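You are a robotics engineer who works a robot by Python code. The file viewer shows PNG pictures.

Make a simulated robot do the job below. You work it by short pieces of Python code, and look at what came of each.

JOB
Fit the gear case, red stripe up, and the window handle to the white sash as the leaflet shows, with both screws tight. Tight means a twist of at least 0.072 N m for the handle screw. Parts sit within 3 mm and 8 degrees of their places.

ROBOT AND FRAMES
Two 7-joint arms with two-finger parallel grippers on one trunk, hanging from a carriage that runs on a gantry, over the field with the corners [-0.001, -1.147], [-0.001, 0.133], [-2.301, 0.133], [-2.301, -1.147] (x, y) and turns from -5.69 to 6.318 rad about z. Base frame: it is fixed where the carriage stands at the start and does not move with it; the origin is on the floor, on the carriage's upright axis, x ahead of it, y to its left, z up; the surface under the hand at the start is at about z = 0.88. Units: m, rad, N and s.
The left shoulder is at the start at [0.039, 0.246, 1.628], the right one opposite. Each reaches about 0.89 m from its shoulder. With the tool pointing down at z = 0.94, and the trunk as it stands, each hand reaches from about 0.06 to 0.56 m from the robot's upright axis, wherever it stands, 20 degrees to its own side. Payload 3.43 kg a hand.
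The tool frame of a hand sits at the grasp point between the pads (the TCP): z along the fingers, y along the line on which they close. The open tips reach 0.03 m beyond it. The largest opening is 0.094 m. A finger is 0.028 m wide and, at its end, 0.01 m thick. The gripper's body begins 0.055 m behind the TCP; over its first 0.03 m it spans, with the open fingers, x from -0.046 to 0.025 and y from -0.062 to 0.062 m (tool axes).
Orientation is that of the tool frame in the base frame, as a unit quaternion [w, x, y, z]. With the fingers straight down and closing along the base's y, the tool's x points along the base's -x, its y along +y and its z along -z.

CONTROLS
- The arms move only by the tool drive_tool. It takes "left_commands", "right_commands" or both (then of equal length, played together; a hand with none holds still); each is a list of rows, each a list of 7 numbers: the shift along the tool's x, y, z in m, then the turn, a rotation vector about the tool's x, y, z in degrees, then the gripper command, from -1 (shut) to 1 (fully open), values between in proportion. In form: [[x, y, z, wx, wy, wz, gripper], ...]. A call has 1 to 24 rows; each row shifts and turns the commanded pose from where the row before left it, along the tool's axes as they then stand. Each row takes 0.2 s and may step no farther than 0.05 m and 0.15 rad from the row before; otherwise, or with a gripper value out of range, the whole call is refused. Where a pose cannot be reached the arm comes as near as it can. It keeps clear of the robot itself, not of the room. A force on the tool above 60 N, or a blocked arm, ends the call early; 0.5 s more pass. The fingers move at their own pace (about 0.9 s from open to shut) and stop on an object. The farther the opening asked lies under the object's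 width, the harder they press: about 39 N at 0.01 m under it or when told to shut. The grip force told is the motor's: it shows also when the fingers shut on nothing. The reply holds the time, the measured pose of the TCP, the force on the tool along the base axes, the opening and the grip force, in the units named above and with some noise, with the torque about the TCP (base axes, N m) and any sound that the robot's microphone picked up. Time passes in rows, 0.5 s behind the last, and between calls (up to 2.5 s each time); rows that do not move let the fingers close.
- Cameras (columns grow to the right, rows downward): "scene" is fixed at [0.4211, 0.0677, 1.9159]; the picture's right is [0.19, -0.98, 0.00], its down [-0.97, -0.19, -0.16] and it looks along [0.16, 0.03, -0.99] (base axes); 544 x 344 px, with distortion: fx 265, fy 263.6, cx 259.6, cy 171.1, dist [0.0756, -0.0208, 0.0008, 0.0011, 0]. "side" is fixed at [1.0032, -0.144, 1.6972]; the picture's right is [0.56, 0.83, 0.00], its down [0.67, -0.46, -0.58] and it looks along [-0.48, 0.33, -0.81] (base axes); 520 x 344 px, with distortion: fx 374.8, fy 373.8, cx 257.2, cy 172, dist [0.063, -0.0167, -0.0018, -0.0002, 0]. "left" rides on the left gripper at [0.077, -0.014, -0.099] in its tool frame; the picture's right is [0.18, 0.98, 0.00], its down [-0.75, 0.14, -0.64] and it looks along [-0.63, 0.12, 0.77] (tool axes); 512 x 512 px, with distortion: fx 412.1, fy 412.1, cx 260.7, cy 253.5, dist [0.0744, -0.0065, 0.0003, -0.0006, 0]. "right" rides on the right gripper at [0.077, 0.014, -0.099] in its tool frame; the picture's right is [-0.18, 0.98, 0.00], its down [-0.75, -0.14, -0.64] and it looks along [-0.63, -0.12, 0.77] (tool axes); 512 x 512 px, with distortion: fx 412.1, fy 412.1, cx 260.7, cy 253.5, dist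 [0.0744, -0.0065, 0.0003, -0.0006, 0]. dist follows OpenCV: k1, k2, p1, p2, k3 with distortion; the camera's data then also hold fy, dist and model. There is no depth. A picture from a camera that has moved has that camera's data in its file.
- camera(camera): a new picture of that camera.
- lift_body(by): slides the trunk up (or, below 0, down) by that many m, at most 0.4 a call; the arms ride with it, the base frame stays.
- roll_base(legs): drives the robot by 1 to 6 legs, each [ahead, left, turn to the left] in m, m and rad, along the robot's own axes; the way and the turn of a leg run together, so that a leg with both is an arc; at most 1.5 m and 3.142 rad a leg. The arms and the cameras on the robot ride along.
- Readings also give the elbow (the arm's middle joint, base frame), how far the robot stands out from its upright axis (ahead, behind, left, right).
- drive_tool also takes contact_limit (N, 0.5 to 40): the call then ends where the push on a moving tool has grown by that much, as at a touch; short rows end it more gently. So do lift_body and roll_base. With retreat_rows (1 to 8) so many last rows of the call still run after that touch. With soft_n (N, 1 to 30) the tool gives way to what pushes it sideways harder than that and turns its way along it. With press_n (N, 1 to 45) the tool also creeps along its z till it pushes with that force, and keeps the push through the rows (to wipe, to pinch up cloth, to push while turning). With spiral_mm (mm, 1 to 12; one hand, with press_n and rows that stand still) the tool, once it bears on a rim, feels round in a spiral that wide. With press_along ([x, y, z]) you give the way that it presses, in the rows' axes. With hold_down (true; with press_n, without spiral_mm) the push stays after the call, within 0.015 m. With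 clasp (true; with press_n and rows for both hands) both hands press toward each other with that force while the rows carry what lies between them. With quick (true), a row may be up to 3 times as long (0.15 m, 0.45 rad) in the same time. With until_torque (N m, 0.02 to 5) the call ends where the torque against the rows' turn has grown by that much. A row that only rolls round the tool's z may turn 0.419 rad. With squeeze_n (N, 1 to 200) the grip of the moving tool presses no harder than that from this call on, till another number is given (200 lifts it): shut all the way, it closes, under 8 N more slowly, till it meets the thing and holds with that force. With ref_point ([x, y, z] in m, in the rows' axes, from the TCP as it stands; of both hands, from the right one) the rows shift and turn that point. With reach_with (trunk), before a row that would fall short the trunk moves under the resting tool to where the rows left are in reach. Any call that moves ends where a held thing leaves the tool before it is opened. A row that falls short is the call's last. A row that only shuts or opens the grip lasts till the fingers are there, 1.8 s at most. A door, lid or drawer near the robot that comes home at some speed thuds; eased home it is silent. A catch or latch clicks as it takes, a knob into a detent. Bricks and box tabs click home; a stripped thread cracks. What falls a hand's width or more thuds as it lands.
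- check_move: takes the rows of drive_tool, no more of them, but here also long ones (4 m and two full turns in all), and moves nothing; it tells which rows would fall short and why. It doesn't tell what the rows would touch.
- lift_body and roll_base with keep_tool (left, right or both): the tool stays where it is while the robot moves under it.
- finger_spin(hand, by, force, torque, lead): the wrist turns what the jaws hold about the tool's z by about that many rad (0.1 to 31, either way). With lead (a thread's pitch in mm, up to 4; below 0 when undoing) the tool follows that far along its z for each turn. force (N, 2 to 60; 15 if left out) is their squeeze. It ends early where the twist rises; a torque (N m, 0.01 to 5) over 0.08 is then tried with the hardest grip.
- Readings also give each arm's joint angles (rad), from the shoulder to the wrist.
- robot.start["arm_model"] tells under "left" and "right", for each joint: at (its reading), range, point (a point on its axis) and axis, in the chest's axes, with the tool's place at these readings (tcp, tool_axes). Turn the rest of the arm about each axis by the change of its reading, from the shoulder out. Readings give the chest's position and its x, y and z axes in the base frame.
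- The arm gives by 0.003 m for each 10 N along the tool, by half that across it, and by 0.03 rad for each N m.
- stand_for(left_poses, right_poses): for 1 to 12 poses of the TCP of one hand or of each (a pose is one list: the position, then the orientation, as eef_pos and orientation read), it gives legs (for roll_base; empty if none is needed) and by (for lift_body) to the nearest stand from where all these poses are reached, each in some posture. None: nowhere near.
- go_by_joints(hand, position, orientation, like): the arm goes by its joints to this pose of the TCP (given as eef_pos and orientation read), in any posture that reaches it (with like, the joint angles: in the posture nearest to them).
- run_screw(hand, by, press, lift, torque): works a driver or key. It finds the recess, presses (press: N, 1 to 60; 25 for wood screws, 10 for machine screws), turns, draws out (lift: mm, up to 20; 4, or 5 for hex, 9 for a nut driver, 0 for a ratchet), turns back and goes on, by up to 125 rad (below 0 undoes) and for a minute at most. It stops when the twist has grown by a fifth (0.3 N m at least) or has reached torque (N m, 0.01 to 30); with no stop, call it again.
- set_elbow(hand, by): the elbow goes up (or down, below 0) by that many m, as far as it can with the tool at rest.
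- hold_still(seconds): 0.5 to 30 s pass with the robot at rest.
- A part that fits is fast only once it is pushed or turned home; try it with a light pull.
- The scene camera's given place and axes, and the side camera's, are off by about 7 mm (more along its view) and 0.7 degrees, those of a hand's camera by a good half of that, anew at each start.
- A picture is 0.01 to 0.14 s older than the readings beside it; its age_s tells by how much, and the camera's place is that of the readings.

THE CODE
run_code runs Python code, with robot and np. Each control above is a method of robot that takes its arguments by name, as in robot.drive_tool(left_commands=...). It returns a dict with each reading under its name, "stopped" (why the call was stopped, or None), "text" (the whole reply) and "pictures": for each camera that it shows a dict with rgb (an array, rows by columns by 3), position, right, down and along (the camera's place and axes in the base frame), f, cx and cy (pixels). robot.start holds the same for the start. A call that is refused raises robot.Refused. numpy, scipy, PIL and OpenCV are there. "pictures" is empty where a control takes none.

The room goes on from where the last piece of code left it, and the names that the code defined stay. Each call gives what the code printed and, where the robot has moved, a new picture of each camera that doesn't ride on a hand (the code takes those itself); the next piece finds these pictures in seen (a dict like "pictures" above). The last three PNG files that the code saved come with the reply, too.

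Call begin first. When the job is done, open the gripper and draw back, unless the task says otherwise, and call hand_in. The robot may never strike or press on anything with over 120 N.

Request:
begin()

```text
The code runs in /workdir/runs/start0.
time_s: 0.0
left_eef_pos: [0.4827, 0.2389, 1.1474]
left_orientation: [-0.001, 0.0, 1.0, 0.0]
left_wrist_force: [0.5, -0.7, -0.3]
left_moment: [0.0, -0.04, 0.02]
left_finger_gap: 0.094
left_finger_force: 0.0
left_joint angles: [0.155, 0.0, -0.023, 1.609, 0.023, -1.765, 0.0]
left_elbow: [0.1214, 0.2445, 1.2994]
right_eef_pos: [0.5199, -0.1216, 1.1864]
right_orientation: [-0.001, 0.0, 1.0, 0.0]
right_wrist_force: [-0.1, 0.3, -0.8]
right_moment: [0.0, 0.03, -0.01]
right_finger_gap: 0.0942
right_finger_force: 0.0
right_joint angles: [0.321, -0.08, -0.243, 1.491, 0.01, -1.822, 0.244]
right_elbow: [0.1715, -0.2113, 1.3191]
trunk travel left (down, up): [-0.781, 0.0]
robot x, y, heading: [-0.0007, -0.0015, -0.002]
stands out: [0.568, 0.094, 0.304, 0.308]
chest position: [-0.0005, 0.0001, 1.6277]
chest axes: [[1.0, 0.0, 0.0], [0.0, 1.0, 0.0], [0.0, 0.0, 1.0]]
at 0 s; pictures: scene, side
```

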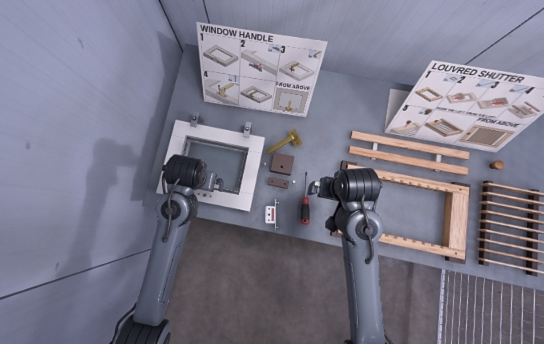

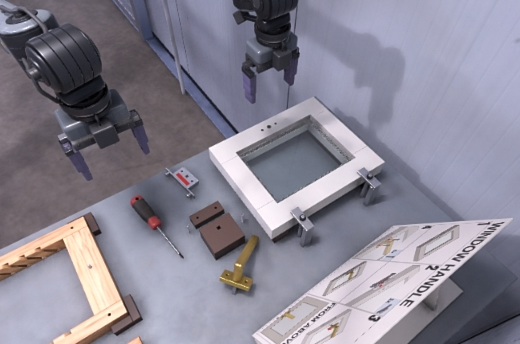

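```python
from PIL import Image
import cv2, os
print(robot.start.keys())
print(robot.start['arm_model'])
def save(p,name,scale=1,crop=None):
    im=Image.fromarray(np.asarray(p['rgb']).astype(np.uint8))
    if crop: im=im.crop(crop)
    if scale!=1: im=im.resize((int(im.width*scale),int(im.height*scale)),Image.LANCZOS)
    im.save(name)
l=robot.camera(camera='left'); r=robot.camera(camera='right')
print(l['text']); print({k:v for k,v in l['pictures']['left'].items() if k!='rgb'})
save(l['pictures']['left'],'l.png',2); save(r['pictures']['right'],'r.png',2)
save(robot.start['pictures']['scene'],'s.png',5,(150,10,350,240))
```

```text
dict_keys(['stopped', 'text', 'time_s', 'left_eef_pos', 'left_orientation', 'left_wrist_force', 'left_moment', 'left_finger_gap', 'left_finger_force', 'left_joint angles', 'left_elbow', 'right_eef_pos', 'right_orientation', 'right_wrist_force', 'right_moment', 'right_finger_gap', 'right_finger_force', 'right_joint angles', 'right_elbow', 'trunk travel left (down, up)', 'robot x, y, heading', 'stands out', 'chest position', 'chest axes', 'pictures', 'arm_model'])
{'left': {'at': [0.15481, 0.00087, -0.02304, 1.60972, 0.02251, -1.7647, 0.0007], 'range': [[-1.15192, 2.96706], [-0.40143, 2.56563], [-2.56563, 2.56563], [0.03491, 2.51327], [-1.46608, 1.46608], [-2.00713, 2.00713], [-3.00197, 3.00197]], 'point': [[0.04, 0.1732, 0.0], [0.04, 0.2462, 0.0], [0.0557, 0.2463, -0.1004], [0.1232, 0.2457, -0.3299], [0.4068, 0.2392, -0.3061], [0.4835, 0.2391, -0.291], [0.4835, 0.2391, -0.346]], 'axis': [[0.0, -1.0, 0.0], [0.988, 0.0, 0.1543], [-0.1543, -0.0008, 0.988], [-0.0227, -0.9997, -0.0043], [-0.1927, 0.0001, 0.9813], [-0.0006, -1.0, 0.0], [0.0001, 0.0, 1.0]], 'slides': [False, False, False, False, False, False, False], 'tcp': [0.4835, 0.2391, -0.481],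 'tool_axes': [[-1.0, 0.0, 0.0001], [0.0, 1.0, 0.0], [-0.0001, 0.0, -1.0]]}, 'right': {'at': [0.32149, -0.07959, -0.2426, 1.49138, 0.011, -1.82212, 0.24452], 'range': [[-1.15192, 2.96706], [-0.40143, 2.56563], [-2.56563, 2.56563], [0.03491, 2.51327], [-1.46608, 1.46608], [-2.00713, 2.00713], [-3.00197, 3.00197]], 'point': [[0.04, -0.1732, 0.0], [0.04, -0.2462, 0.0], [0.072, -0.2381, -0.0961], [0.1753, -0.2118, -0.3103], [0.4481, -0.1405, -0.2701], [0.5215, -0.1222, -0.2507], [0.5215, -0.1222, -0.3057]], 'axis': [[0.0, -1.0, 0.0], [-0.9488, 0.0, -0.3159], [0.3149, 0.0795, -0.9458], [0.2524, -0.9676, 0.0027], [0.2414, 0.0602, -0.9686], [0.2421, -0.9703, 0.0], [0.0001, 0.0, -1.0]], 'slides': [False, False, False, False, False, False, False], 'tcp': [0.5215, -0.1222, -0.4407], 'tool_axes': [[-1.0, 0.0, -0.0001], [0.0, 1.0, 0.0], [0.0001, 0.0, -1.0]]}}
taken
{'position': array([0.4044, 0.2255, 1.2451]), 'right': array([-1.834e-01,  9.830e-01,  7.000e-04]), 'down': array([0.7532, 0.1401, 0.6427]), 'along': array([ 0.6317,  0.1184, -0.7661]), 'f': 412.1, 'cx': 260.7, 'cy': 253.5, 'fy': 412.1, 'dist': array([ 0.0744, -0.0065,  0.0003, -0.0006,  0.    ]), 'model': 'radial', 'age_s': 0.043}
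at 0 s; pictures: l.png, r.png, s.png
```

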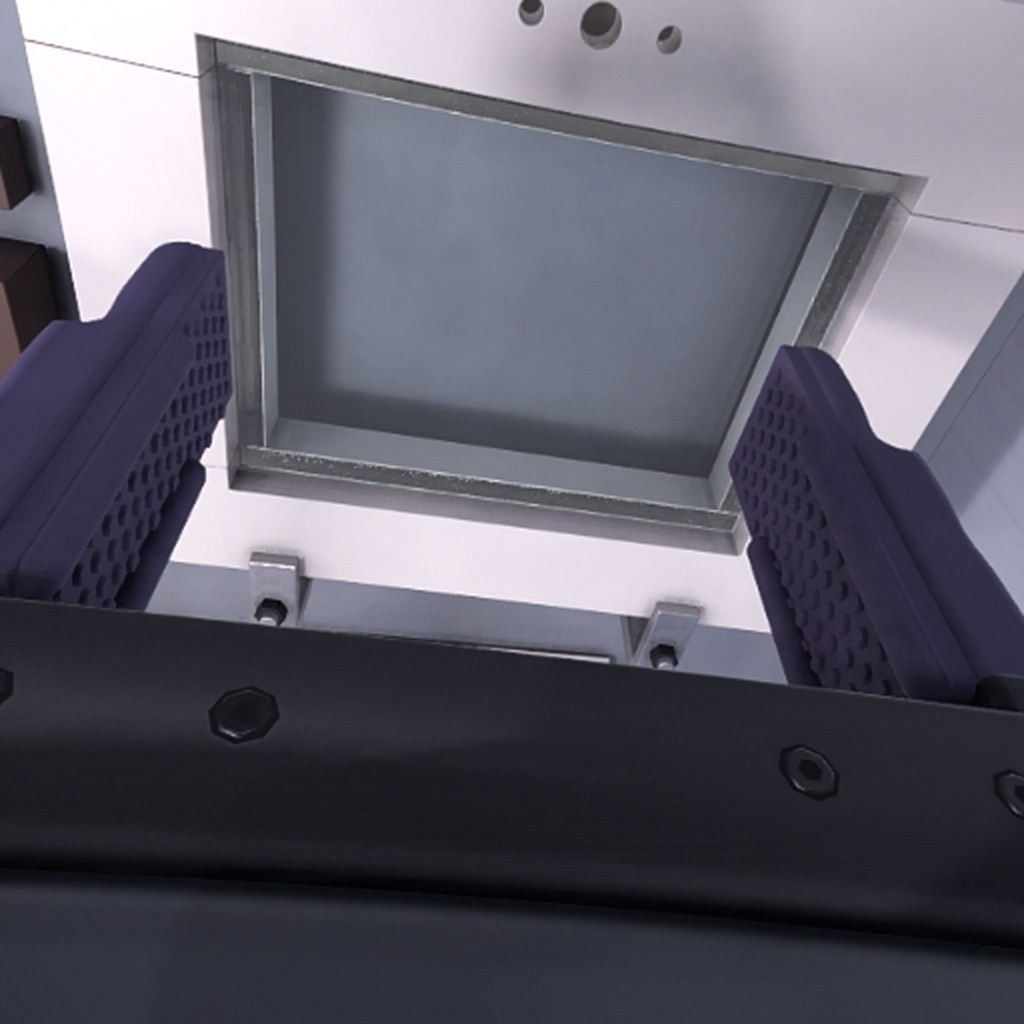

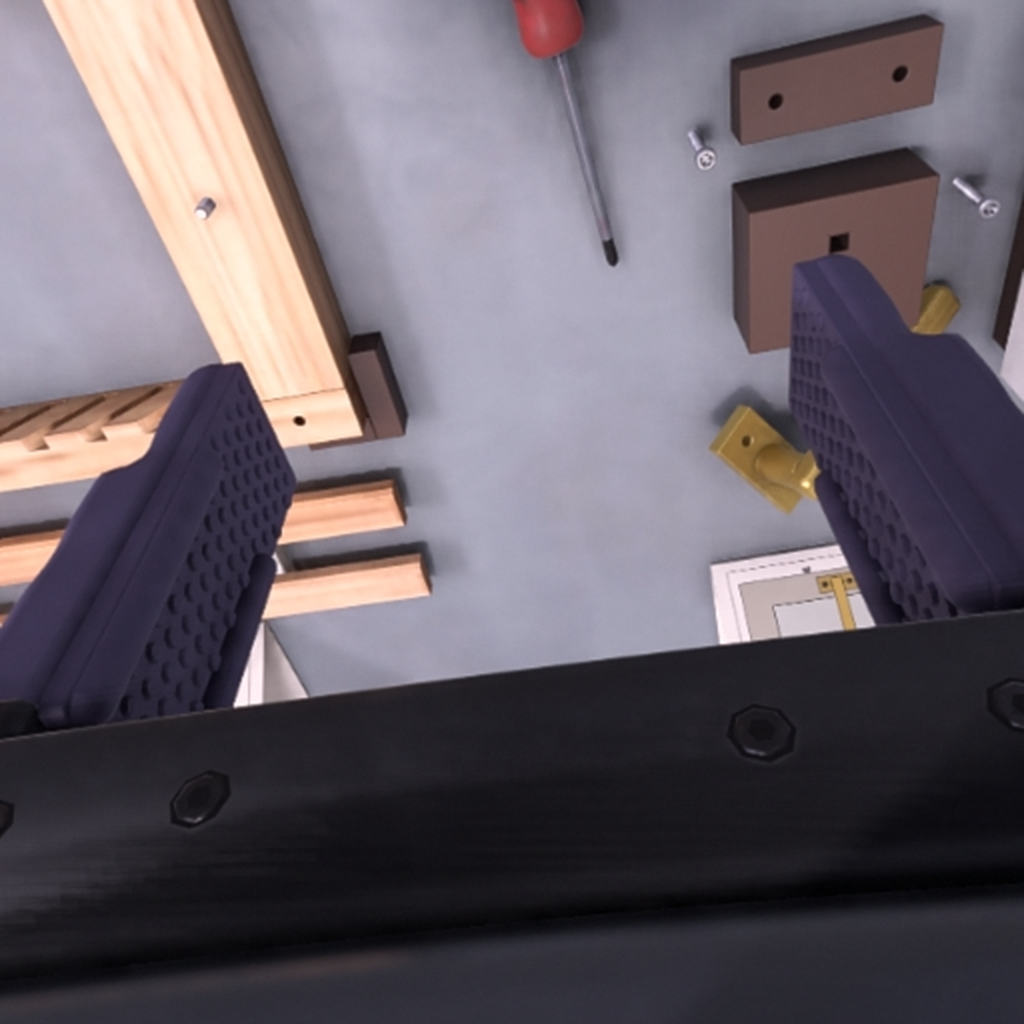

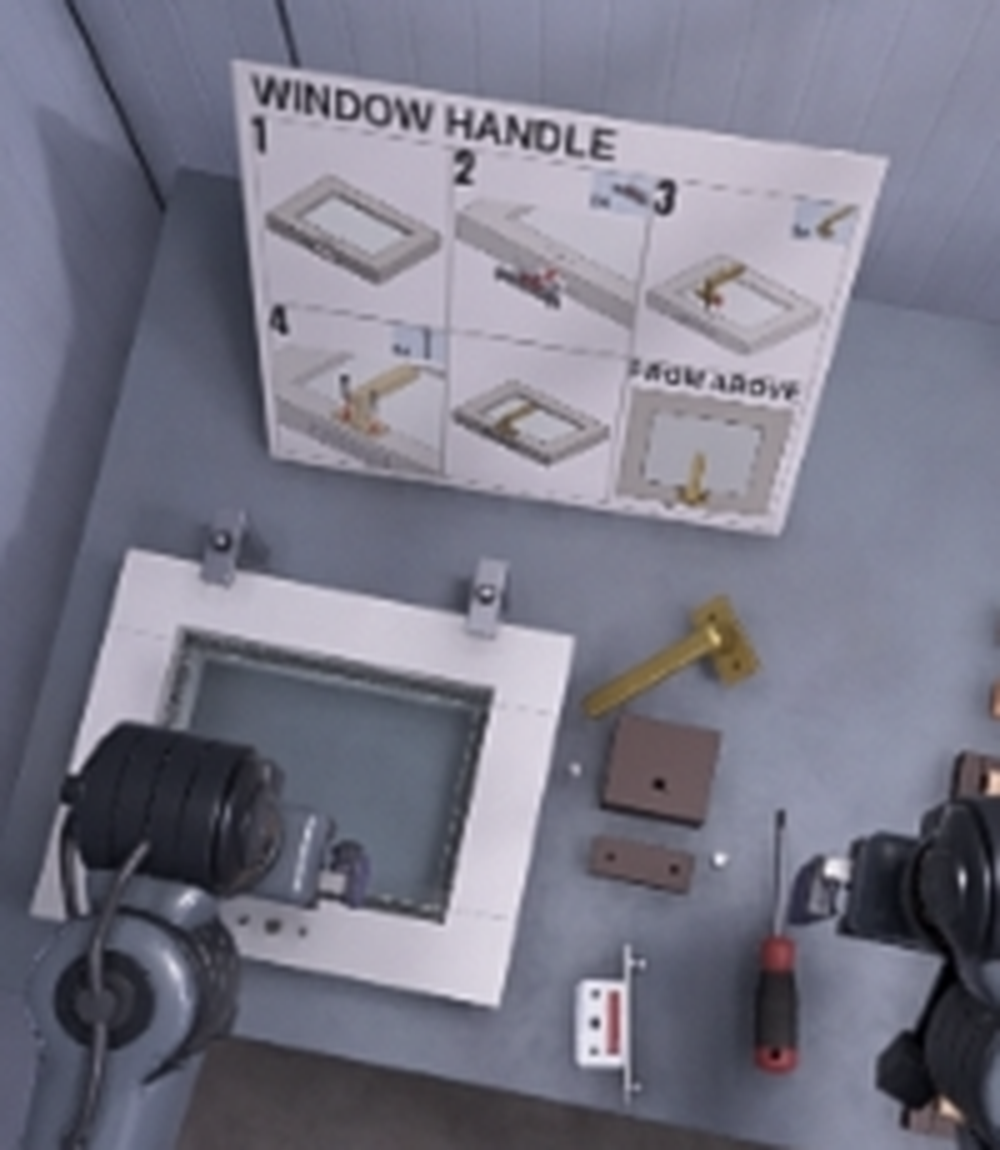

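```python
from scipy.spatial.transform import Rotation as Rot, Slerp
np.set_printoptions(precision=4,suppress=True,linewidth=150)
ST={'last':robot.start}
def q2R(q): return Rot.from_quat([q[1],q[2],q[3],q[0]]).as_matrix()
def R2q(R):
    q=Rot.from_matrix(R).as_quat(); return [float(q[3]),float(q[0]),float(q[1]),float(q[2])]
def upd(r):
    if 'left_eef_pos' in r: ST['last']=r
    return r
def pose(h,r=None):
    r=r or ST['last']; return np.array(r[h+'_eef_pos']),q2R(r[h+'_orientation'])
def K(p): return np.array([[p['f'],0,p['cx']],[0,p.get('fy',p['f']),p['cy']],[0,0,1.]])
def Rc(p): return np.array([p['right'],p['down'],p['along']]).T
def ray(p,uv):
    n=cv2.undistortPoints(np.array([[uv]],float),K(p),np.array(p['dist'],float))[0,0]
    d=Rc(p)@np.array([n[0],n[1],1.]); return np.array(p['position']),d/np.linalg.norm(d)
def onz(p,uv,z):
    o,d=ray(p,uv); return o+d*(z-o[2])/d[2]
def onplane(p,uv,p0,n):
    o,d=ray(p,uv); return o+d*np.dot(np.array(p0)-o,n)/np.dot(d,n)
def proj(p,X):
    X=np.atleast_2d(np.array(X,float)); Xc=(X-np.array(p['position']))@Rc(p)
    uv,_=cv2.projectPoints(Xc,np.zeros(3),np.zeros(3),K(p),np.array(p['dist'],float)); return uv[:,0].squeeze()
def tri(obs):
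    A=np.zeros((3,3));b=np.zeros(3);rs=[]
    for p,uv in obs:
        o,d=ray(p,uv);M=np.eye(3)-np.outer(d,d);A+=M;b+=M@o;rs.append((o,M))
    X=np.linalg.solve(A,b); return X,[float(np.linalg.norm(M@(X-o))) for o,M in rs]
S0=robot.start['pictures']['scene']; D0=robot.start['pictures']['side']
L0=l['pictures']['left']; R0=r['pictures']['right']
def s5(u,v): return (150+u/5-0.4,10+v/5-0.4)
print('hole',tri([(S0,s5(272,927)),(D0,(268,127)),(L0,(300,12.5))]))
print('sq',tri([(S0,s5(658,784)),(D0,(221,236)),(R0,(419.5,121))]))
print('leaflet TL',tri([(S0,s5(235,62)),(D0,(519,215))]))
print('leaflet BL',onz(S0,s5(272,457),0.88),'BR',onz(S0,s5(778,533),0.88))
for n,uv in dict(gear=(600,1022),drv=(776,1005),tip=(780,815),sc1=(718,858),sc2=(574,768),hand=(722,640),edge=(500,1100)).items(): print(n,onz(S0,s5(*uv),0.85))
save(D0,'d.png',4,(120,90,400,320))
```

```text
hole (array([0.4507, 0.2681, 0.9443]), [0.011601024274064866, 0.0035108122178873847, 0.008438734950251431])
sq (array([0.6274, 0.0131, 0.8826]), [0.010637576962236415, 0.008148609214157995, 0.008484028803320349])
leaflet TL (array([0.9872, 0.3871, 1.1335]), [0.004299714014952011, 0.004299714014952138])
leaflet BL [0.8277 0.3794 0.88  ] BR [ 0.8428 -0.0393  0.88  ]
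gear [0.4263 0.0284 0.85  ]
drv [ 0.4664 -0.1058  0.85  ]
tip [ 0.6181 -0.0841  0.85  ]
sc1 [ 0.5737 -0.0409  0.85  ]
sc2 [0.6246 0.0873 0.85  ]
hand [ 0.7547 -0.0127  0.85  ]
edge [0.352  0.0942 0.85  ]
at 0 s; pictures: d.png
```

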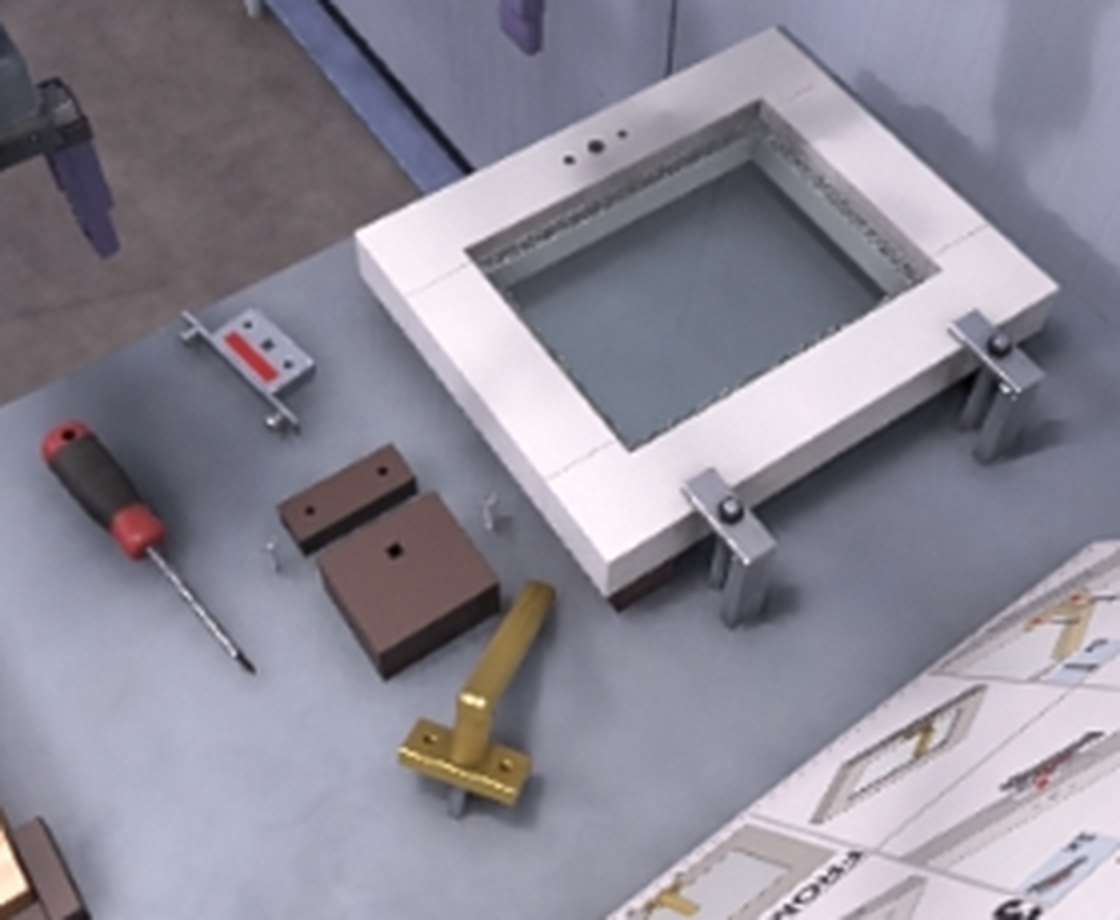

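```python
import time
GR={'left':1.0,'right':1.0}
def gcmd(w): return float(np.clip(2*w/0.094-1,-1,1))
def rows_to(p0,R0_,p1,R1,g,step=0.04,ang=0.13,nmin=1):
    d=np.linalg.norm(p1-p0); rv=Rot.from_matrix(R0_.T@R1).as_rotvec(); a=np.linalg.norm(rv)
    n=int(max(nmin,np.ceil(d/step),np.ceil(a/ang)))
    rows=[];Rk=R0_.copy()
    for i in range(n):
        s=Rk.T@((p1-p0)/n)
        rows.append([*map(float,s),*map(float,np.degrees(rv/n)),float(g)])
        Rk=Rk@Rot.from_rotvec(rv/n).as_matrix()
    return rows
def brief(h,r=None):
    r=r or ST['last']; p,R=pose(h,r)
    print(h,'p',p,'z',R[:,2],'y',R[:,1],'F',r[h+'_wrist_force'],'M',r[h+'_moment'],'gap',r[h+'_finger_gap'],r[h+'_finger_force'],'stop',r.get('stopped'))
def drive(h,rows,**kw):
    return upd(robot.drive_tool(**{h+'_commands':rows},**kw))
def move(h,p1=None,R1=None,g=None,step=0.04,ang=0.13,nmin=1,show=True,**kw):
    p0,R0_=pose(h)
    if g is not None: GR[h]=g
    p1=p0 if p1 is None else np.array(p1,float); R1=R0_ if R1 is None else R1
    rows=rows_to(p0,R0_,p1,R1,GR[h],step,ang,nmin)
    for i in range(0,len(rows),24):
        r=drive(h,rows[i:i+24],**kw)
        if r['stopped']: break
    if show: brief(h)
    return r
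def check(h,p1,R1):
    p0,R0_=pose(h); rows=rows_to(p0,R0_,np.array(p1,float),R1,GR[h],0.1,0.3)
    return robot.check_move(**{h+'_commands':rows})['text']
RD=np.array([[-1.,0,0],[0,1,0],[0,0,-1]])
def Rz(a): return Rot.from_euler('z',a,degrees=True).as_matrix()
def Ry(a): return Rot.from_euler('y',a,degrees=True).as_matrix()
def Rx(a): return Rot.from_euler('x',a,degrees=True).as_matrix()
def ori(yaw=0,tilt=0): return Rz(yaw)@Ry(-tilt)@RD   # tilt>0: fingers point ahead
def cam(h):
    r=robot.camera(camera=h); return r['pictures'][h]
def saver(p,name,scale=2,crop=None):
    im=Image.fromarray(np.asarray(p['rgb']).astype(np.uint8))
    if crop: im=im.crop(crop)
    im=im.resize((int(im.width*scale),int(im.height*scale)),Image.LANCZOS).rotate(180); im.save(name)
print(ori(0,42))
print(check('left',[0.63,0.2,1.14],ori(-8,42)))
```

```text
[[-0.7431  0.      0.6691]
 [ 0.      1.      0.    ]
 [-0.6691  0.     -0.7431]]
every row is in reach
at 0 s; pictures: scene, side
```

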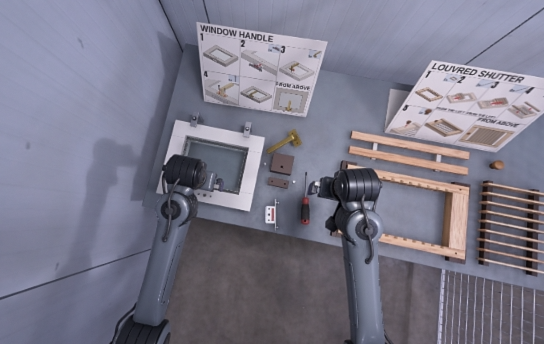

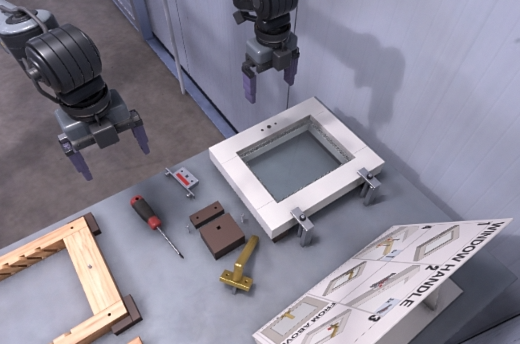

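```python
move('left',[0.66,0.2,1.13],ori(-8,48))
p=cam('left'); saver(p,'l.png',2.5,(0,0,512,360))
```

```text
left p [0.6601 0.2003 1.1296] z [ 0.7363 -0.1038 -0.6687] y [0.1412 0.99   0.0018] F [0.2, 0.1, -0.6] M [0.03, 0.0, 0.0] gap 0.094 0.0 stop None
at 2 s; pictures: scene, side, l.png
```

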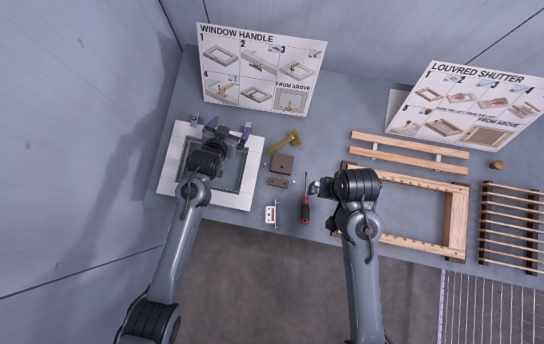

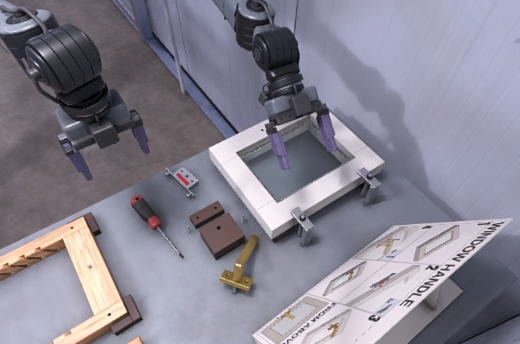

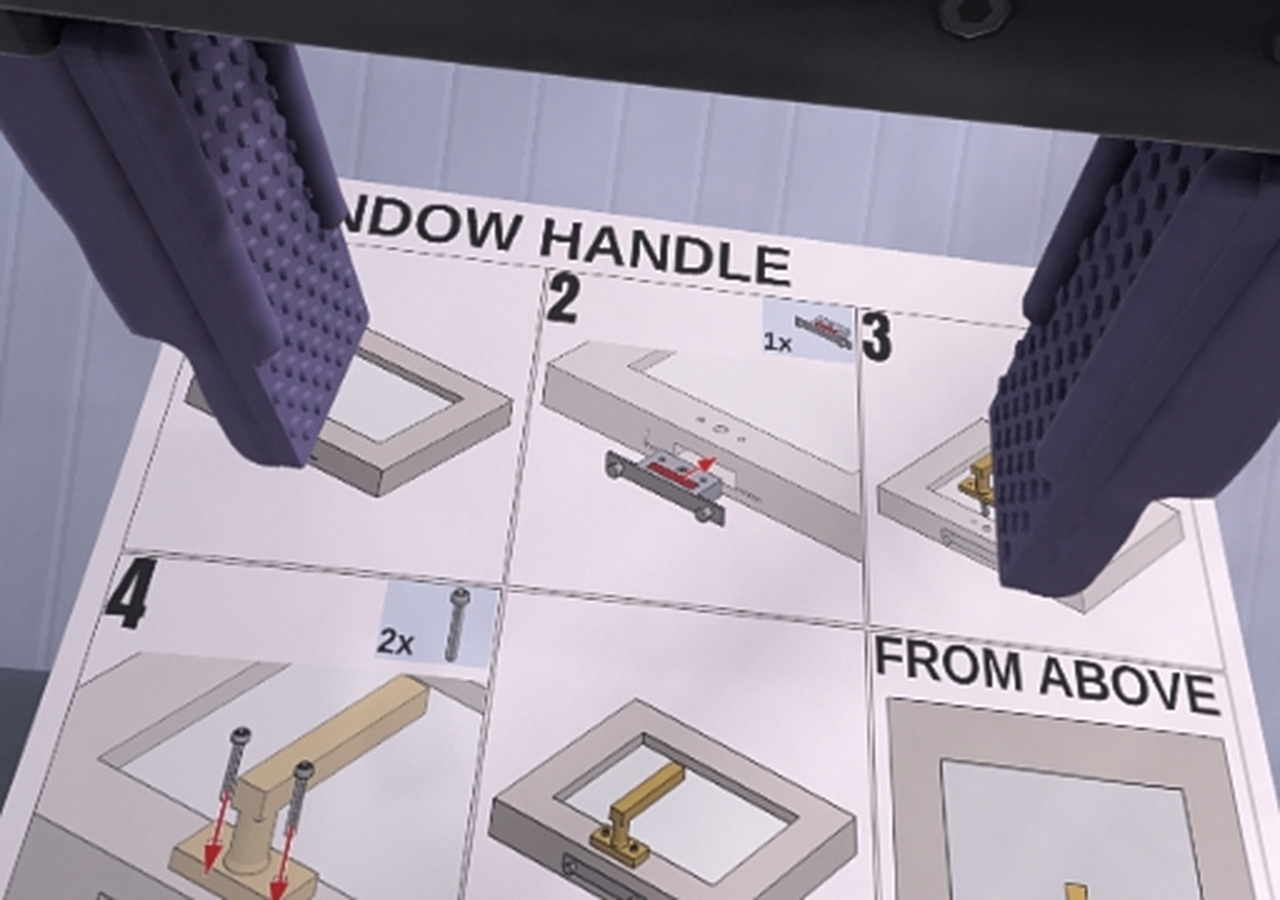

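```python
move('left',[0.70,0.19,1.04],ori(-8,42))
p=cam('left'); saver(p,'l.png',2.5,(0,0,512,360))
move('left',[0.73,0.12,1.10],ori(-12,50))
p=cam('left'); saver(p,'l2.png',2.5,(0,0,512,360))
```

```text
left p [0.7    0.1901 1.0388] z [ 0.6692 -0.0983 -0.7366] y [ 0.1392  0.9902 -0.0057] F [0.8, 0.3, 0.6] M [-0.03, 0.01, 0.01] gap 0.094 0.0 stop None
left p [0.731  0.1187 1.101 ] z [ 0.7469 -0.1517 -0.6474] y [0.2021 0.9793 0.0037] F [-0.4, 0.1, -0.2] M [0.0, -0.01, -0.01] gap 0.094 0.1 stop None
at 5 s; pictures: scene, side, l.png, l2.png
```

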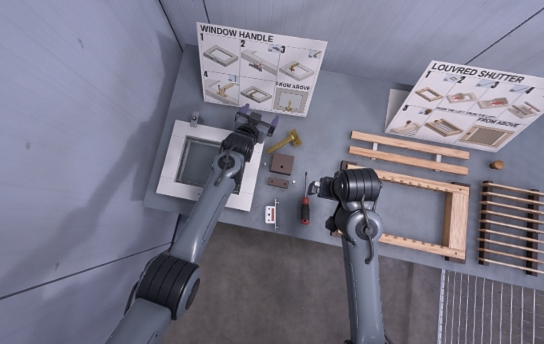

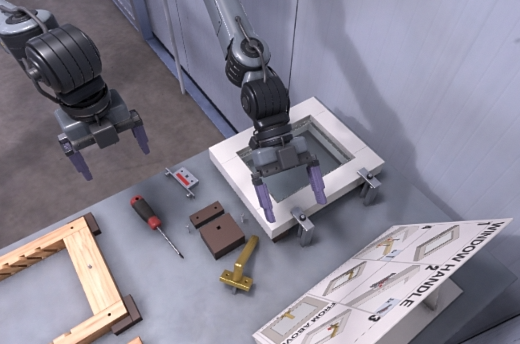

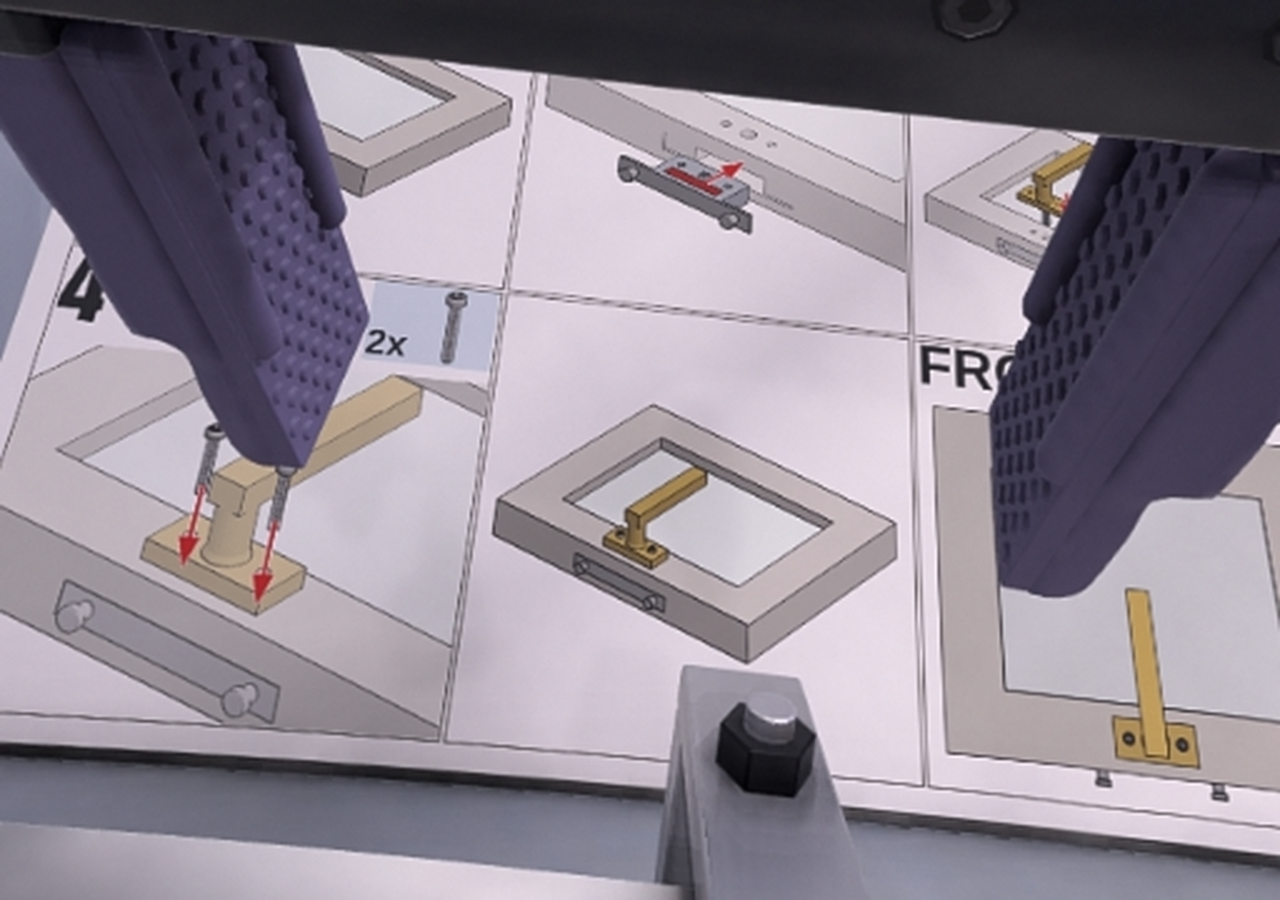

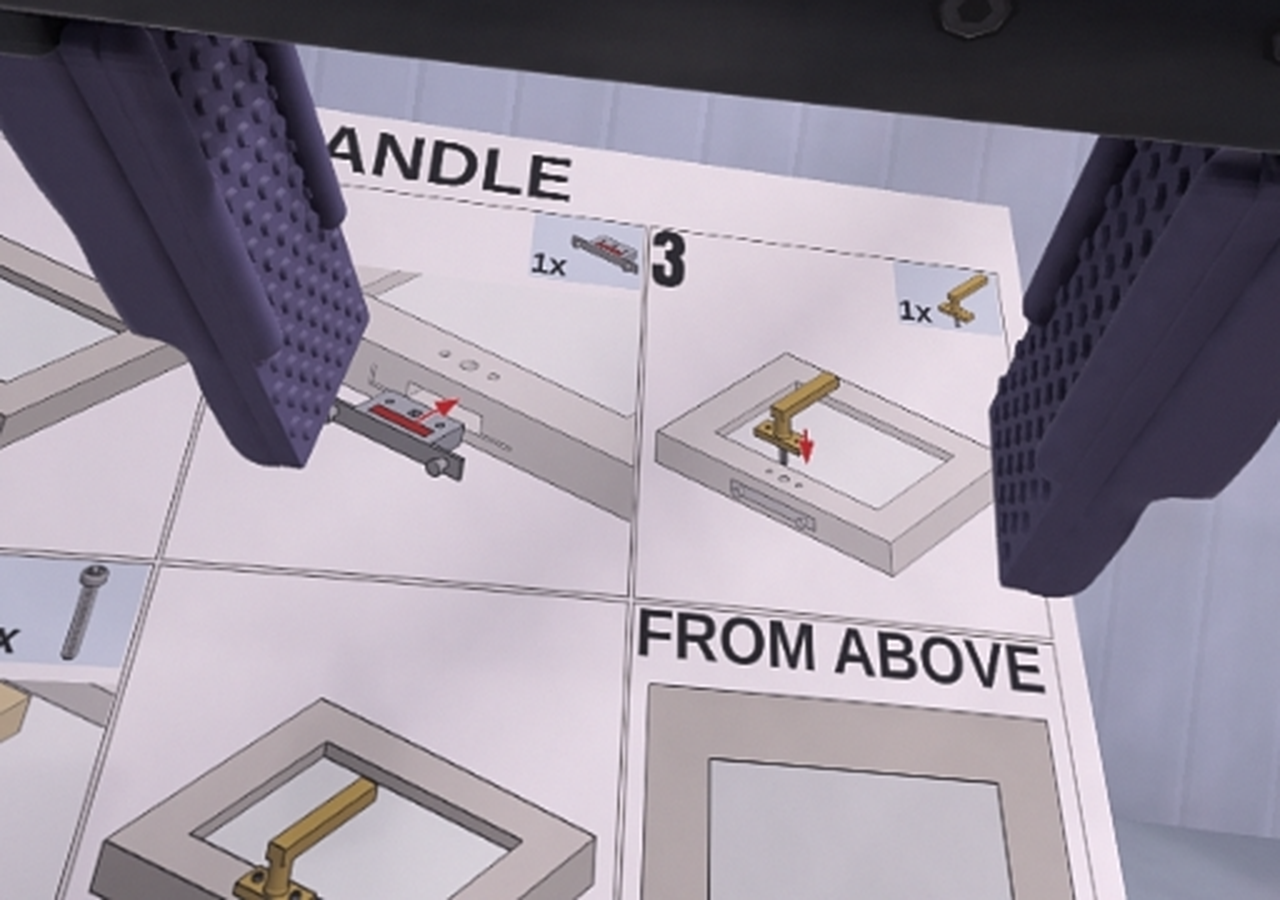

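```python
V=[]
def snap(h,name=None,scale=2,crop=(0,0,512,360)):
    r=robot.camera(camera=h); p=dict(r['pictures'][h]); 
    p['hand']=h; p['tp'],p['tR']=pose(h); V.append(p)
    if name: save(p,name,scale,crop)
    print('view',len(V)-1); return p
move('left',[0.55,0.22,1.13],ori(0,25))
move('left',[0.37,0.26,1.03],ori(0,15))
snap('left','a.png')
print(robot.camera(camera='left').keys())
move('left',[0.38,0.26,0.99],ori(0,25))
snap('left','b.png')
print(ST['last']['text'])
```

```text
left p [0.5501 0.2215 1.1331] z [ 0.4237 -0.0009 -0.9058] y [0.0039 1.     0.0009] F [-0.2, -0.7, -0.4] M [0.04, 0.06, 0.0] gap 0.094 0.1 stop None
left p [0.3684 0.259  1.0283] z [ 0.2558  0.0012 -0.9667] y [0.0057 1.     0.0028] F [0.5, -0.4, -0.1] M [0.02, -0.04, 0.06] gap 0.094 0.0 stop None
view 0
dict_keys(['stopped', 'text', 'taken', 'pictures'])
left p [0.3813 0.2604 0.9909] z [ 0.4255  0.0009 -0.905 ] y [-0.0039  1.     -0.0009] F [0.5, 0.1, -0.1] M [-0.02, 0.0, -0.02] gap 0.094 0.0 stop None
view 1
time_s: 8.7
left_eef_pos: [0.3813, 0.2604, 0.9909]
left_orientation: [0.218, -0.002, 0.976, 0.0]
left_wrist_force: [0.5, 0.1, -0.1]
left_moment: [-0.02, 0.0, -0.02]
left_finger_gap: 0.094
left_finger_force: 0.0
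left_joint angles: [-0.304, -0.113, 0.145, 1.592, -0.021, -0.843, -0.166]
left_elbow: [-0.0326, 0.2136, 1.2969]
right_eef_pos: [0.5197, -0.1216, 1.1863]
right_orientation: [-0.001, 0.0, 1.0, 0.0]
right_wrist_force: [0.6, 0.9, 0.9]
right_moment: [0.0, 0.0, -0.01]
right_finger_gap: 0.0942
right_finger_force: 0.0
right_joint angles: [0.321, -0.079, -0.243, 1.491, 0.01, -1.822, 0.244]
right_elbow: [0.1715, -0.2113, 1.3191]
left joints allow a turn about the tool's z of: [5.411, -0.175]
trunk travel left (down, up): [-0.781, 0.0]
robot x, y, heading: [-0.0007, -0.0015, -0.002]
stands out: [0.568, 0.101, 0.322, 0.308]
chest position: [-0.0006, 0.0001, 1.6278]
chest axes: [[1.0, 0.0, -0.0001], [0.0, 1.0, 0.0], [0.0001, 0.0, 1.0]]
at 9 s; pictures: scene, side, a.png, b.png
```

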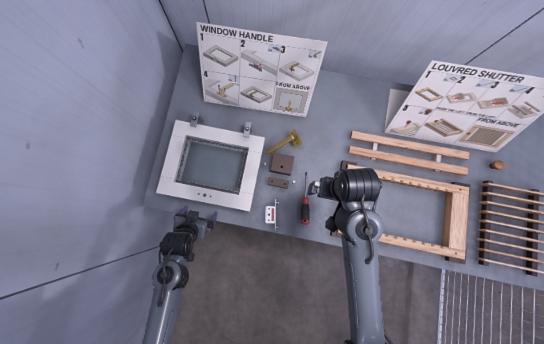

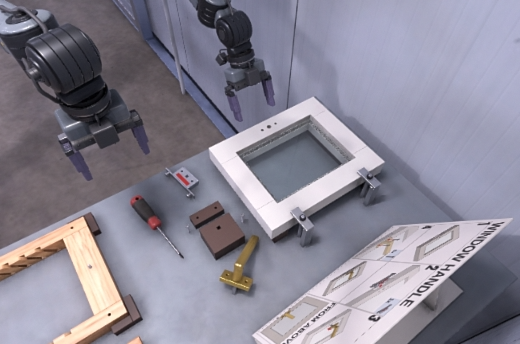

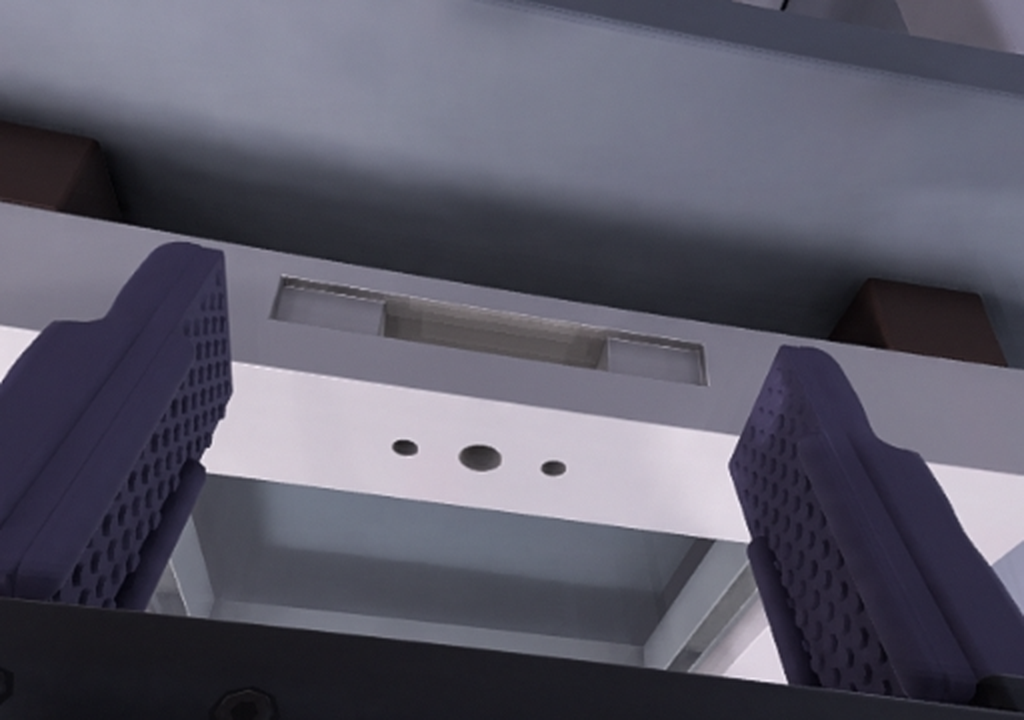

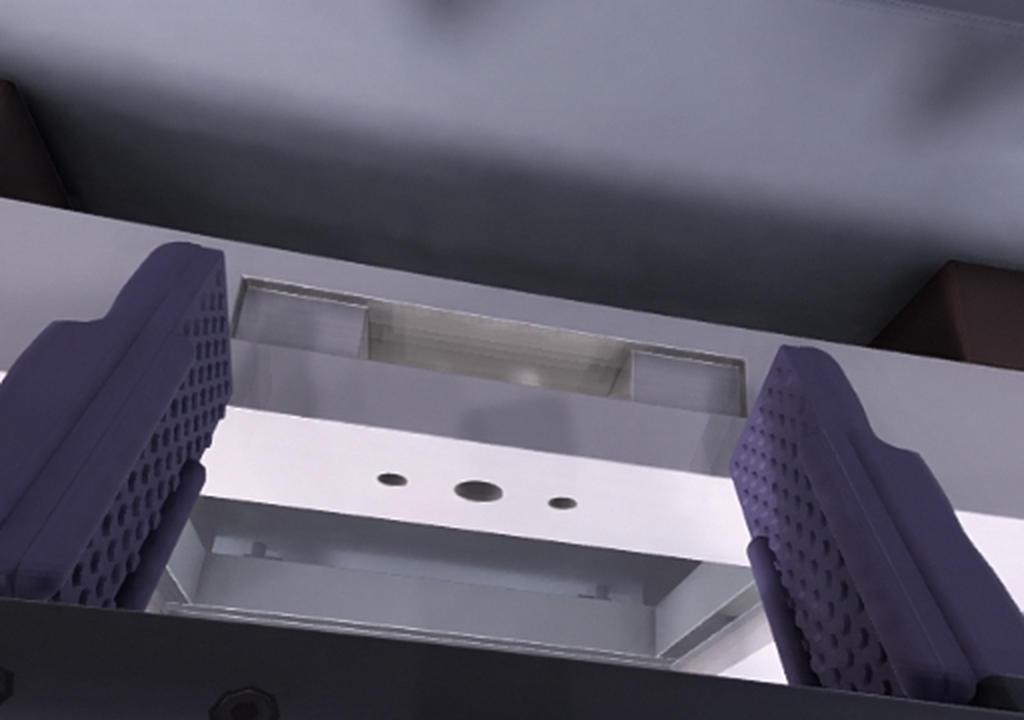

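```python
for uv0,uv1 in [((480,458),(478,491)),((405,447),(392,479)),((553,468),(562,503)),((282,276),(244,276)),((706,344),(744,359))]:
    print(tri([(V[0],np.array(uv0)/2-.25),(V[1],np.array(uv1)/2-.25)]))
CAMT={'left':(np.array([0.077,-0.014,-0.099]),np.array([[0.18,0.98,0],[-0.75,0.14,-0.64],[-0.63,0.12,0.77]]).T),
      'right':(np.array([0.077,0.014,-0.099]),np.array([[-0.18,0.98,0],[-0.75,-0.14,-0.64],[-0.63,-0.12,0.77]]).T)}
for h,p in (('left',L0),('right',R0)):
    tp,tR=pose(h,robot.start); print(h,tR.T@(p['position']-tp)); print(tR.T@Rc(p))
for p in V: print(p['tR'].T@(p['position']-p['tp'])); print(p['tR'].T@Rc(p))
def lookpose(h,X,R,dist,uv=(256,130)):
    t,Rt=CAMT[h]; d=Rt@np.array([(uv[0]-260.7)/412.1,(uv[1]-253.5)/412.1,1]); d/=np.linalg.norm(d)
    return np.array(X)-R@(t+d*dist)
H=np.array([0.449,0.272,0.935])
plan=[(0,0,0.21,(256,130)),(0,-20,0.21,(256,80)),(-35,0,0.22,(256,130)),(-70,-10,0.22,(256,130)),(-100,5,0.24,(256,150)),(30,5,0.22,(256,130))]
for y,t,d,uv in plan:
    R=ori(y,t); P=lookpose('left',H,R,d,uv); print(y,t,P,check('left',P,R))
```

```text
(array([0.4536, 0.259 , 0.9546]), [0.0008841790254811032, 0.0008841790254811682])
(array([0.4527, 0.2374, 0.9552]), [0.000869398030682345, 0.0008693980306822826])
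(array([0.4533, 0.2806, 0.9546]), [0.0007951911706490973, 0.0007951911706490828])
(array([0.4282, 0.1982, 0.9213]), [0.0007953186235961545, 0.0007953186235961935])
(array([0.4303, 0.321 , 0.9182]), [0.0012157797317127535, 0.0012157797317127643])
left [ 0.0785 -0.0134 -0.0975]
[[ 0.1834 -0.7519 -0.6332]
 [ 0.983   0.1401  0.1184]
 [-0.0003 -0.6442  0.7648]]
right [ 0.0764  0.0133 -0.1   ]
[[-0.1861 -0.7523 -0.6321]
 [ 0.9825 -0.1433 -0.1186]
 [-0.0014 -0.6431  0.7658]]
[ 0.0783 -0.0133 -0.0986]
[[ 0.1859 -0.7531 -0.6311]
 [ 0.9826  0.1427  0.1191]
 [ 0.0004 -0.6423  0.7665]]
[ 0.0798 -0.0151 -0.0988]
[[ 0.1805 -0.7557 -0.6295]
 [ 0.9835  0.1387  0.1156]
 [ 0.     -0.6401  0.7684]]
0 0 [0.4443 0.2726 1.029 ] every row is in reach
0 -20 [0.4988 0.2764 1.0251] every row is in reach
-35 0 [0.4419 0.2769 1.0382] every row is in reach
-70 -10 [0.4522 0.2631 1.0381] every row is in reach
-100 5 [0.4522 0.3081 1.0494] every row is in reach
30 5 [0.4338 0.2632 1.037 ] every row is in reach
at 9 s; pictures: scene, side
```

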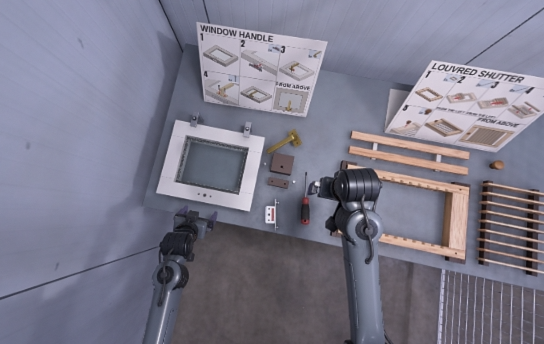

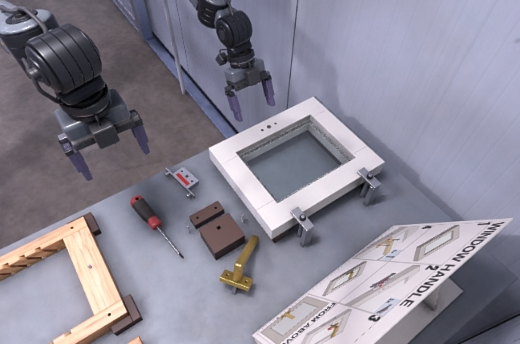

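```python
for i in range(5):
    r=upd(robot.hold_still(seconds=0.5)); p=cam('left')
    print(r['left_eef_pos'],r['left_orientation'],r['left_joint angles'],r['chest position'],p['position'],p['along'],p['right'])
    p=cam('left'); print('     ',p['position'],p['along'])
```

```text
[0.3812, 0.2604, 0.991] [0.218, -0.002, 0.976, 0.0] [-0.304, -0.113, 0.145, 1.592, -0.021, -0.843, -0.166] [-0.0005, 0.0001, 1.6278] [0.2671 0.2449 1.0466] [ 0.896   0.119  -0.4279] [-0.1675  0.9828 -0.0775]
      [0.2671 0.2449 1.0466] [ 0.896   0.119  -0.4279]
[0.3812, 0.2604, 0.9909] [0.218, -0.002, 0.976, 0.0] [-0.304, -0.113, 0.145, 1.592, -0.021, -0.843, -0.166] [-0.0005, 0.0001, 1.6278] [0.267  0.2449 1.0466] [ 0.8959  0.119  -0.4281] [-0.1675  0.9828 -0.0775]
      [0.267  0.2449 1.0466] [ 0.8959  0.119  -0.4281]
[0.3812, 0.2604, 0.991] [0.218, -0.002, 0.976, 0.0] [-0.304, -0.113, 0.145, 1.592, -0.021, -0.843, -0.166] [-0.0005, 0.0001, 1.6278] [0.267  0.2449 1.0466] [ 0.8959  0.119  -0.4281] [-0.1675  0.9828 -0.0775]
      [0.267  0.2449 1.0466] [ 0.8959  0.119  -0.4281]
[0.3812, 0.2604, 0.991] [0.218, -0.002, 0.976, 0.0] [-0.304, -0.113, 0.145, 1.592, -0.021, -0.843, -0.166] [-0.0005, 0.0001, 1.6278] [0.267  0.2449 1.0466] [ 0.8959  0.119  -0.4281] [-0.1675  0.9828 -0.0775]
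      [0.267  0.2449 1.0466] [ 0.8959  0.119  -0.4281]
[0.3812, 0.2604, 0.991] [0.218, -0.002, 0.976, 0.0] [-0.304, -0.113, 0.145, 1.592, -0.021, -0.843, -0.166] [-0.0005, 0.0001, 1.6278] [0.267  0.2449 1.0466] [ 0.8959  0.119  -0.4281] [-0.1675  0.9828 -0.0775]
      [0.267  0.2449 1.0466] [ 0.8959  0.119  -0.4281]
at 11 s; pictures: scene, side
```

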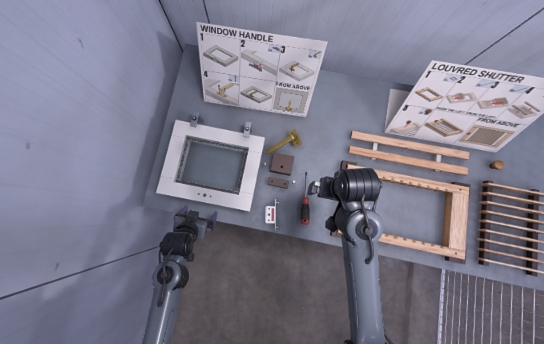

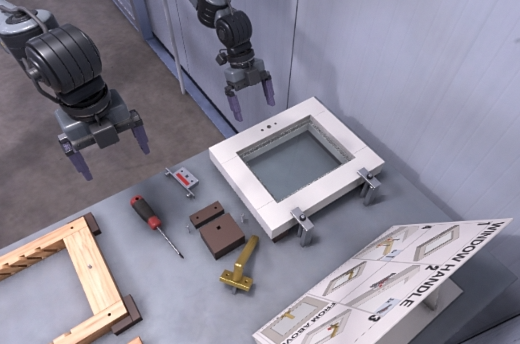

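```python
H=np.array([0.453,0.259,0.953])
def snap(h,name=None,scale=2,crop=(0,0,512,360),settle=True,show=True):
    if settle: upd(robot.hold_still(seconds=0.5))
    r=robot.camera(camera=h); p=dict(r['pictures'][h]); 
    p['hand']=h; p['tp'],p['tR']=pose(h); p['q']=np.array(ST['last'][h+'_joint angles']); p['chest']=np.array(ST['last']['chest position']); p['gap']=ST['last'][h+'_finger_gap']; V.append(p)
    if name: save(p,name,scale,crop)
    if show: print('view',len(V)-1)
    return p
def mosaic(ids,name,cols=3,crop=(0,0,512,340),scale=1):
    ims=[Image.fromarray(V[i]['rgb']).crop(crop) for i in ids]; w,hh=ims[0].size; w=int(w*scale);hh=int(hh*scale)
    M=Image.new('RGB',(w*cols,hh*int(np.ceil(len(ims)/cols))))
    for k,im in enumerate(ims): M.paste(im.resize((w,hh),Image.LANCZOS),((k%cols)*w,(k//cols)*hh))
    M.save(name)
move('left',[0.40,0.26,1.05],ori(0,10))
plan=[(30,5,0.21,(256,130)),(0,0,0.19,(256,130)),(0,-20,0.20,(256,60)),(0,-10,0.28,(330,60)),(-35,0,0.20,(256,130)),(-70,-10,0.21,(200,100)),(-100,5,0.22,(256,180)),(-140,0,0.2,(256,120)),(-50,15,0.26,(256,230))]
n0=len(V)
for y,t,d,uv in plan:
    R=ori(y,t); P=lookpose('left',H,R,d,uv)
    c=check('left',P,R)
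    if 'every row' not in c: print('skip',y,t,c); continue
    move('left',P,R); p=snap('left'); print(p['tR'].T@(p['position']-p['tp']),ST['last']['stands out'])
mosaic(range(n0,len(V)),'a.png')
```

```text
left p [0.3998 0.2613 1.0484] z [ 0.1714  0.0003 -0.9852] y [-0.004   1.     -0.0003] F [-0.5, 0.1, -0.3] M [-0.02, -0.01, 0.02] gap 0.094 0.1 stop None
left p [0.4419 0.2517 1.0464] z [ 0.0721  0.0399 -0.9966] y [-0.4973  0.8676 -0.0013] F [-1.0, 0.7, -0.3] M [-0.02, 0.0, -0.01] gap 0.094 0.0 stop None
view 2
[ 0.078  -0.0126 -0.0976] [0.568, 0.094, 0.313, 0.308]
left p [0.4558 0.2603 1.0296] z [ 0.002 -0.004 -1.   ] y [-0.004  1.    -0.004] F [-0.5, -0.1, 0.5] M [-0.03, 0.01, 0.01] gap 0.094 0.1 stop None
view 3
[ 0.0781 -0.0126 -0.0969] [0.568, 0.094, 0.324, 0.308]
left p [0.5106 0.2656 1.0326] z [-0.3426  0.0023 -0.9395] y [0.0023 1.     0.0016] F [-0.2, -0.2, -0.1] M [-0.01, -0.02, -0.02] gap 0.094 0.0 stop None
view 4
[ 0.0773 -0.0145 -0.0981] [0.63, 0.094, 0.328, 0.308]
left p [0.4982 0.2181 1.1161] z [-0.1714  0.0003 -0.9852] y [ 0.004   1.     -0.0003] F [1.2, 0.0, -0.5] M [0.03, 0.0, -0.01] gap 0.094 0.1 stop None
view 5
[ 0.0782 -0.0136 -0.0985] [0.583, 0.094, 0.306, 0.308]
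left p [0.4533 0.2606 1.0379] z [-0.0006 -0.0019 -1.    ] y [ 0.5744  0.8186 -0.0019] F [0.1, -0.5, 0.7] M [0.02, 0.03, 0.01] gap 0.094 0.2 stop None
view 6
[ 0.0798 -0.0151 -0.0976] [0.568, 0.094, 0.344, 0.308]
left p [0.4854 0.2493 1.0469] z [-0.0577  0.1644 -0.9847] y [0.9395 0.3424 0.0022] F [-0.2, -0.9, 0.2] M [0.0, -0.04, -0.03] gap 0.094 0.0 stop None
view 7
[ 0.0783 -0.0144 -0.0985] [0.568, 0.094, 0.353, 0.308]
left p [0.4562 0.2977 1.0427] z [-0.0106 -0.087  -0.9962] y [ 0.9844 -0.1761  0.0049] F [-0.2, 0.2, -0.8] M [0.0, -0.01, -0.03] gap 0.094 0.0 stop None
view 8
[ 0.0789 -0.0161 -0.0984] [0.568, 0.094, 0.434, 0.308]
left p [0.4516 0.2553 1.0405] z [-0.0019 -0.0007 -1.    ] y [ 0.6446 -0.7646 -0.0007] F [0.1, 0.6, -0.8] M [-0.02, -0.01, 0.02] gap 0.094 0.0 stop None
view 9
[ 0.0765 -0.0145 -0.0979] [0.568, 0.094, 0.403, 0.308]
left p [0.3784 0.328  1.0397] z [ 0.1658 -0.1979 -0.9661] y [0.7675 0.6411 0.0003] F [0.3, 0.0, -0.7] M [0.0, 0.0, 0.02] gap 0.094 0.1 stop None
view 10
[ 0.0776 -0.0143 -0.0999] [0.568, 0.094, 0.461, 0.308]
at 31 s; pictures: scene, side, a.png
```

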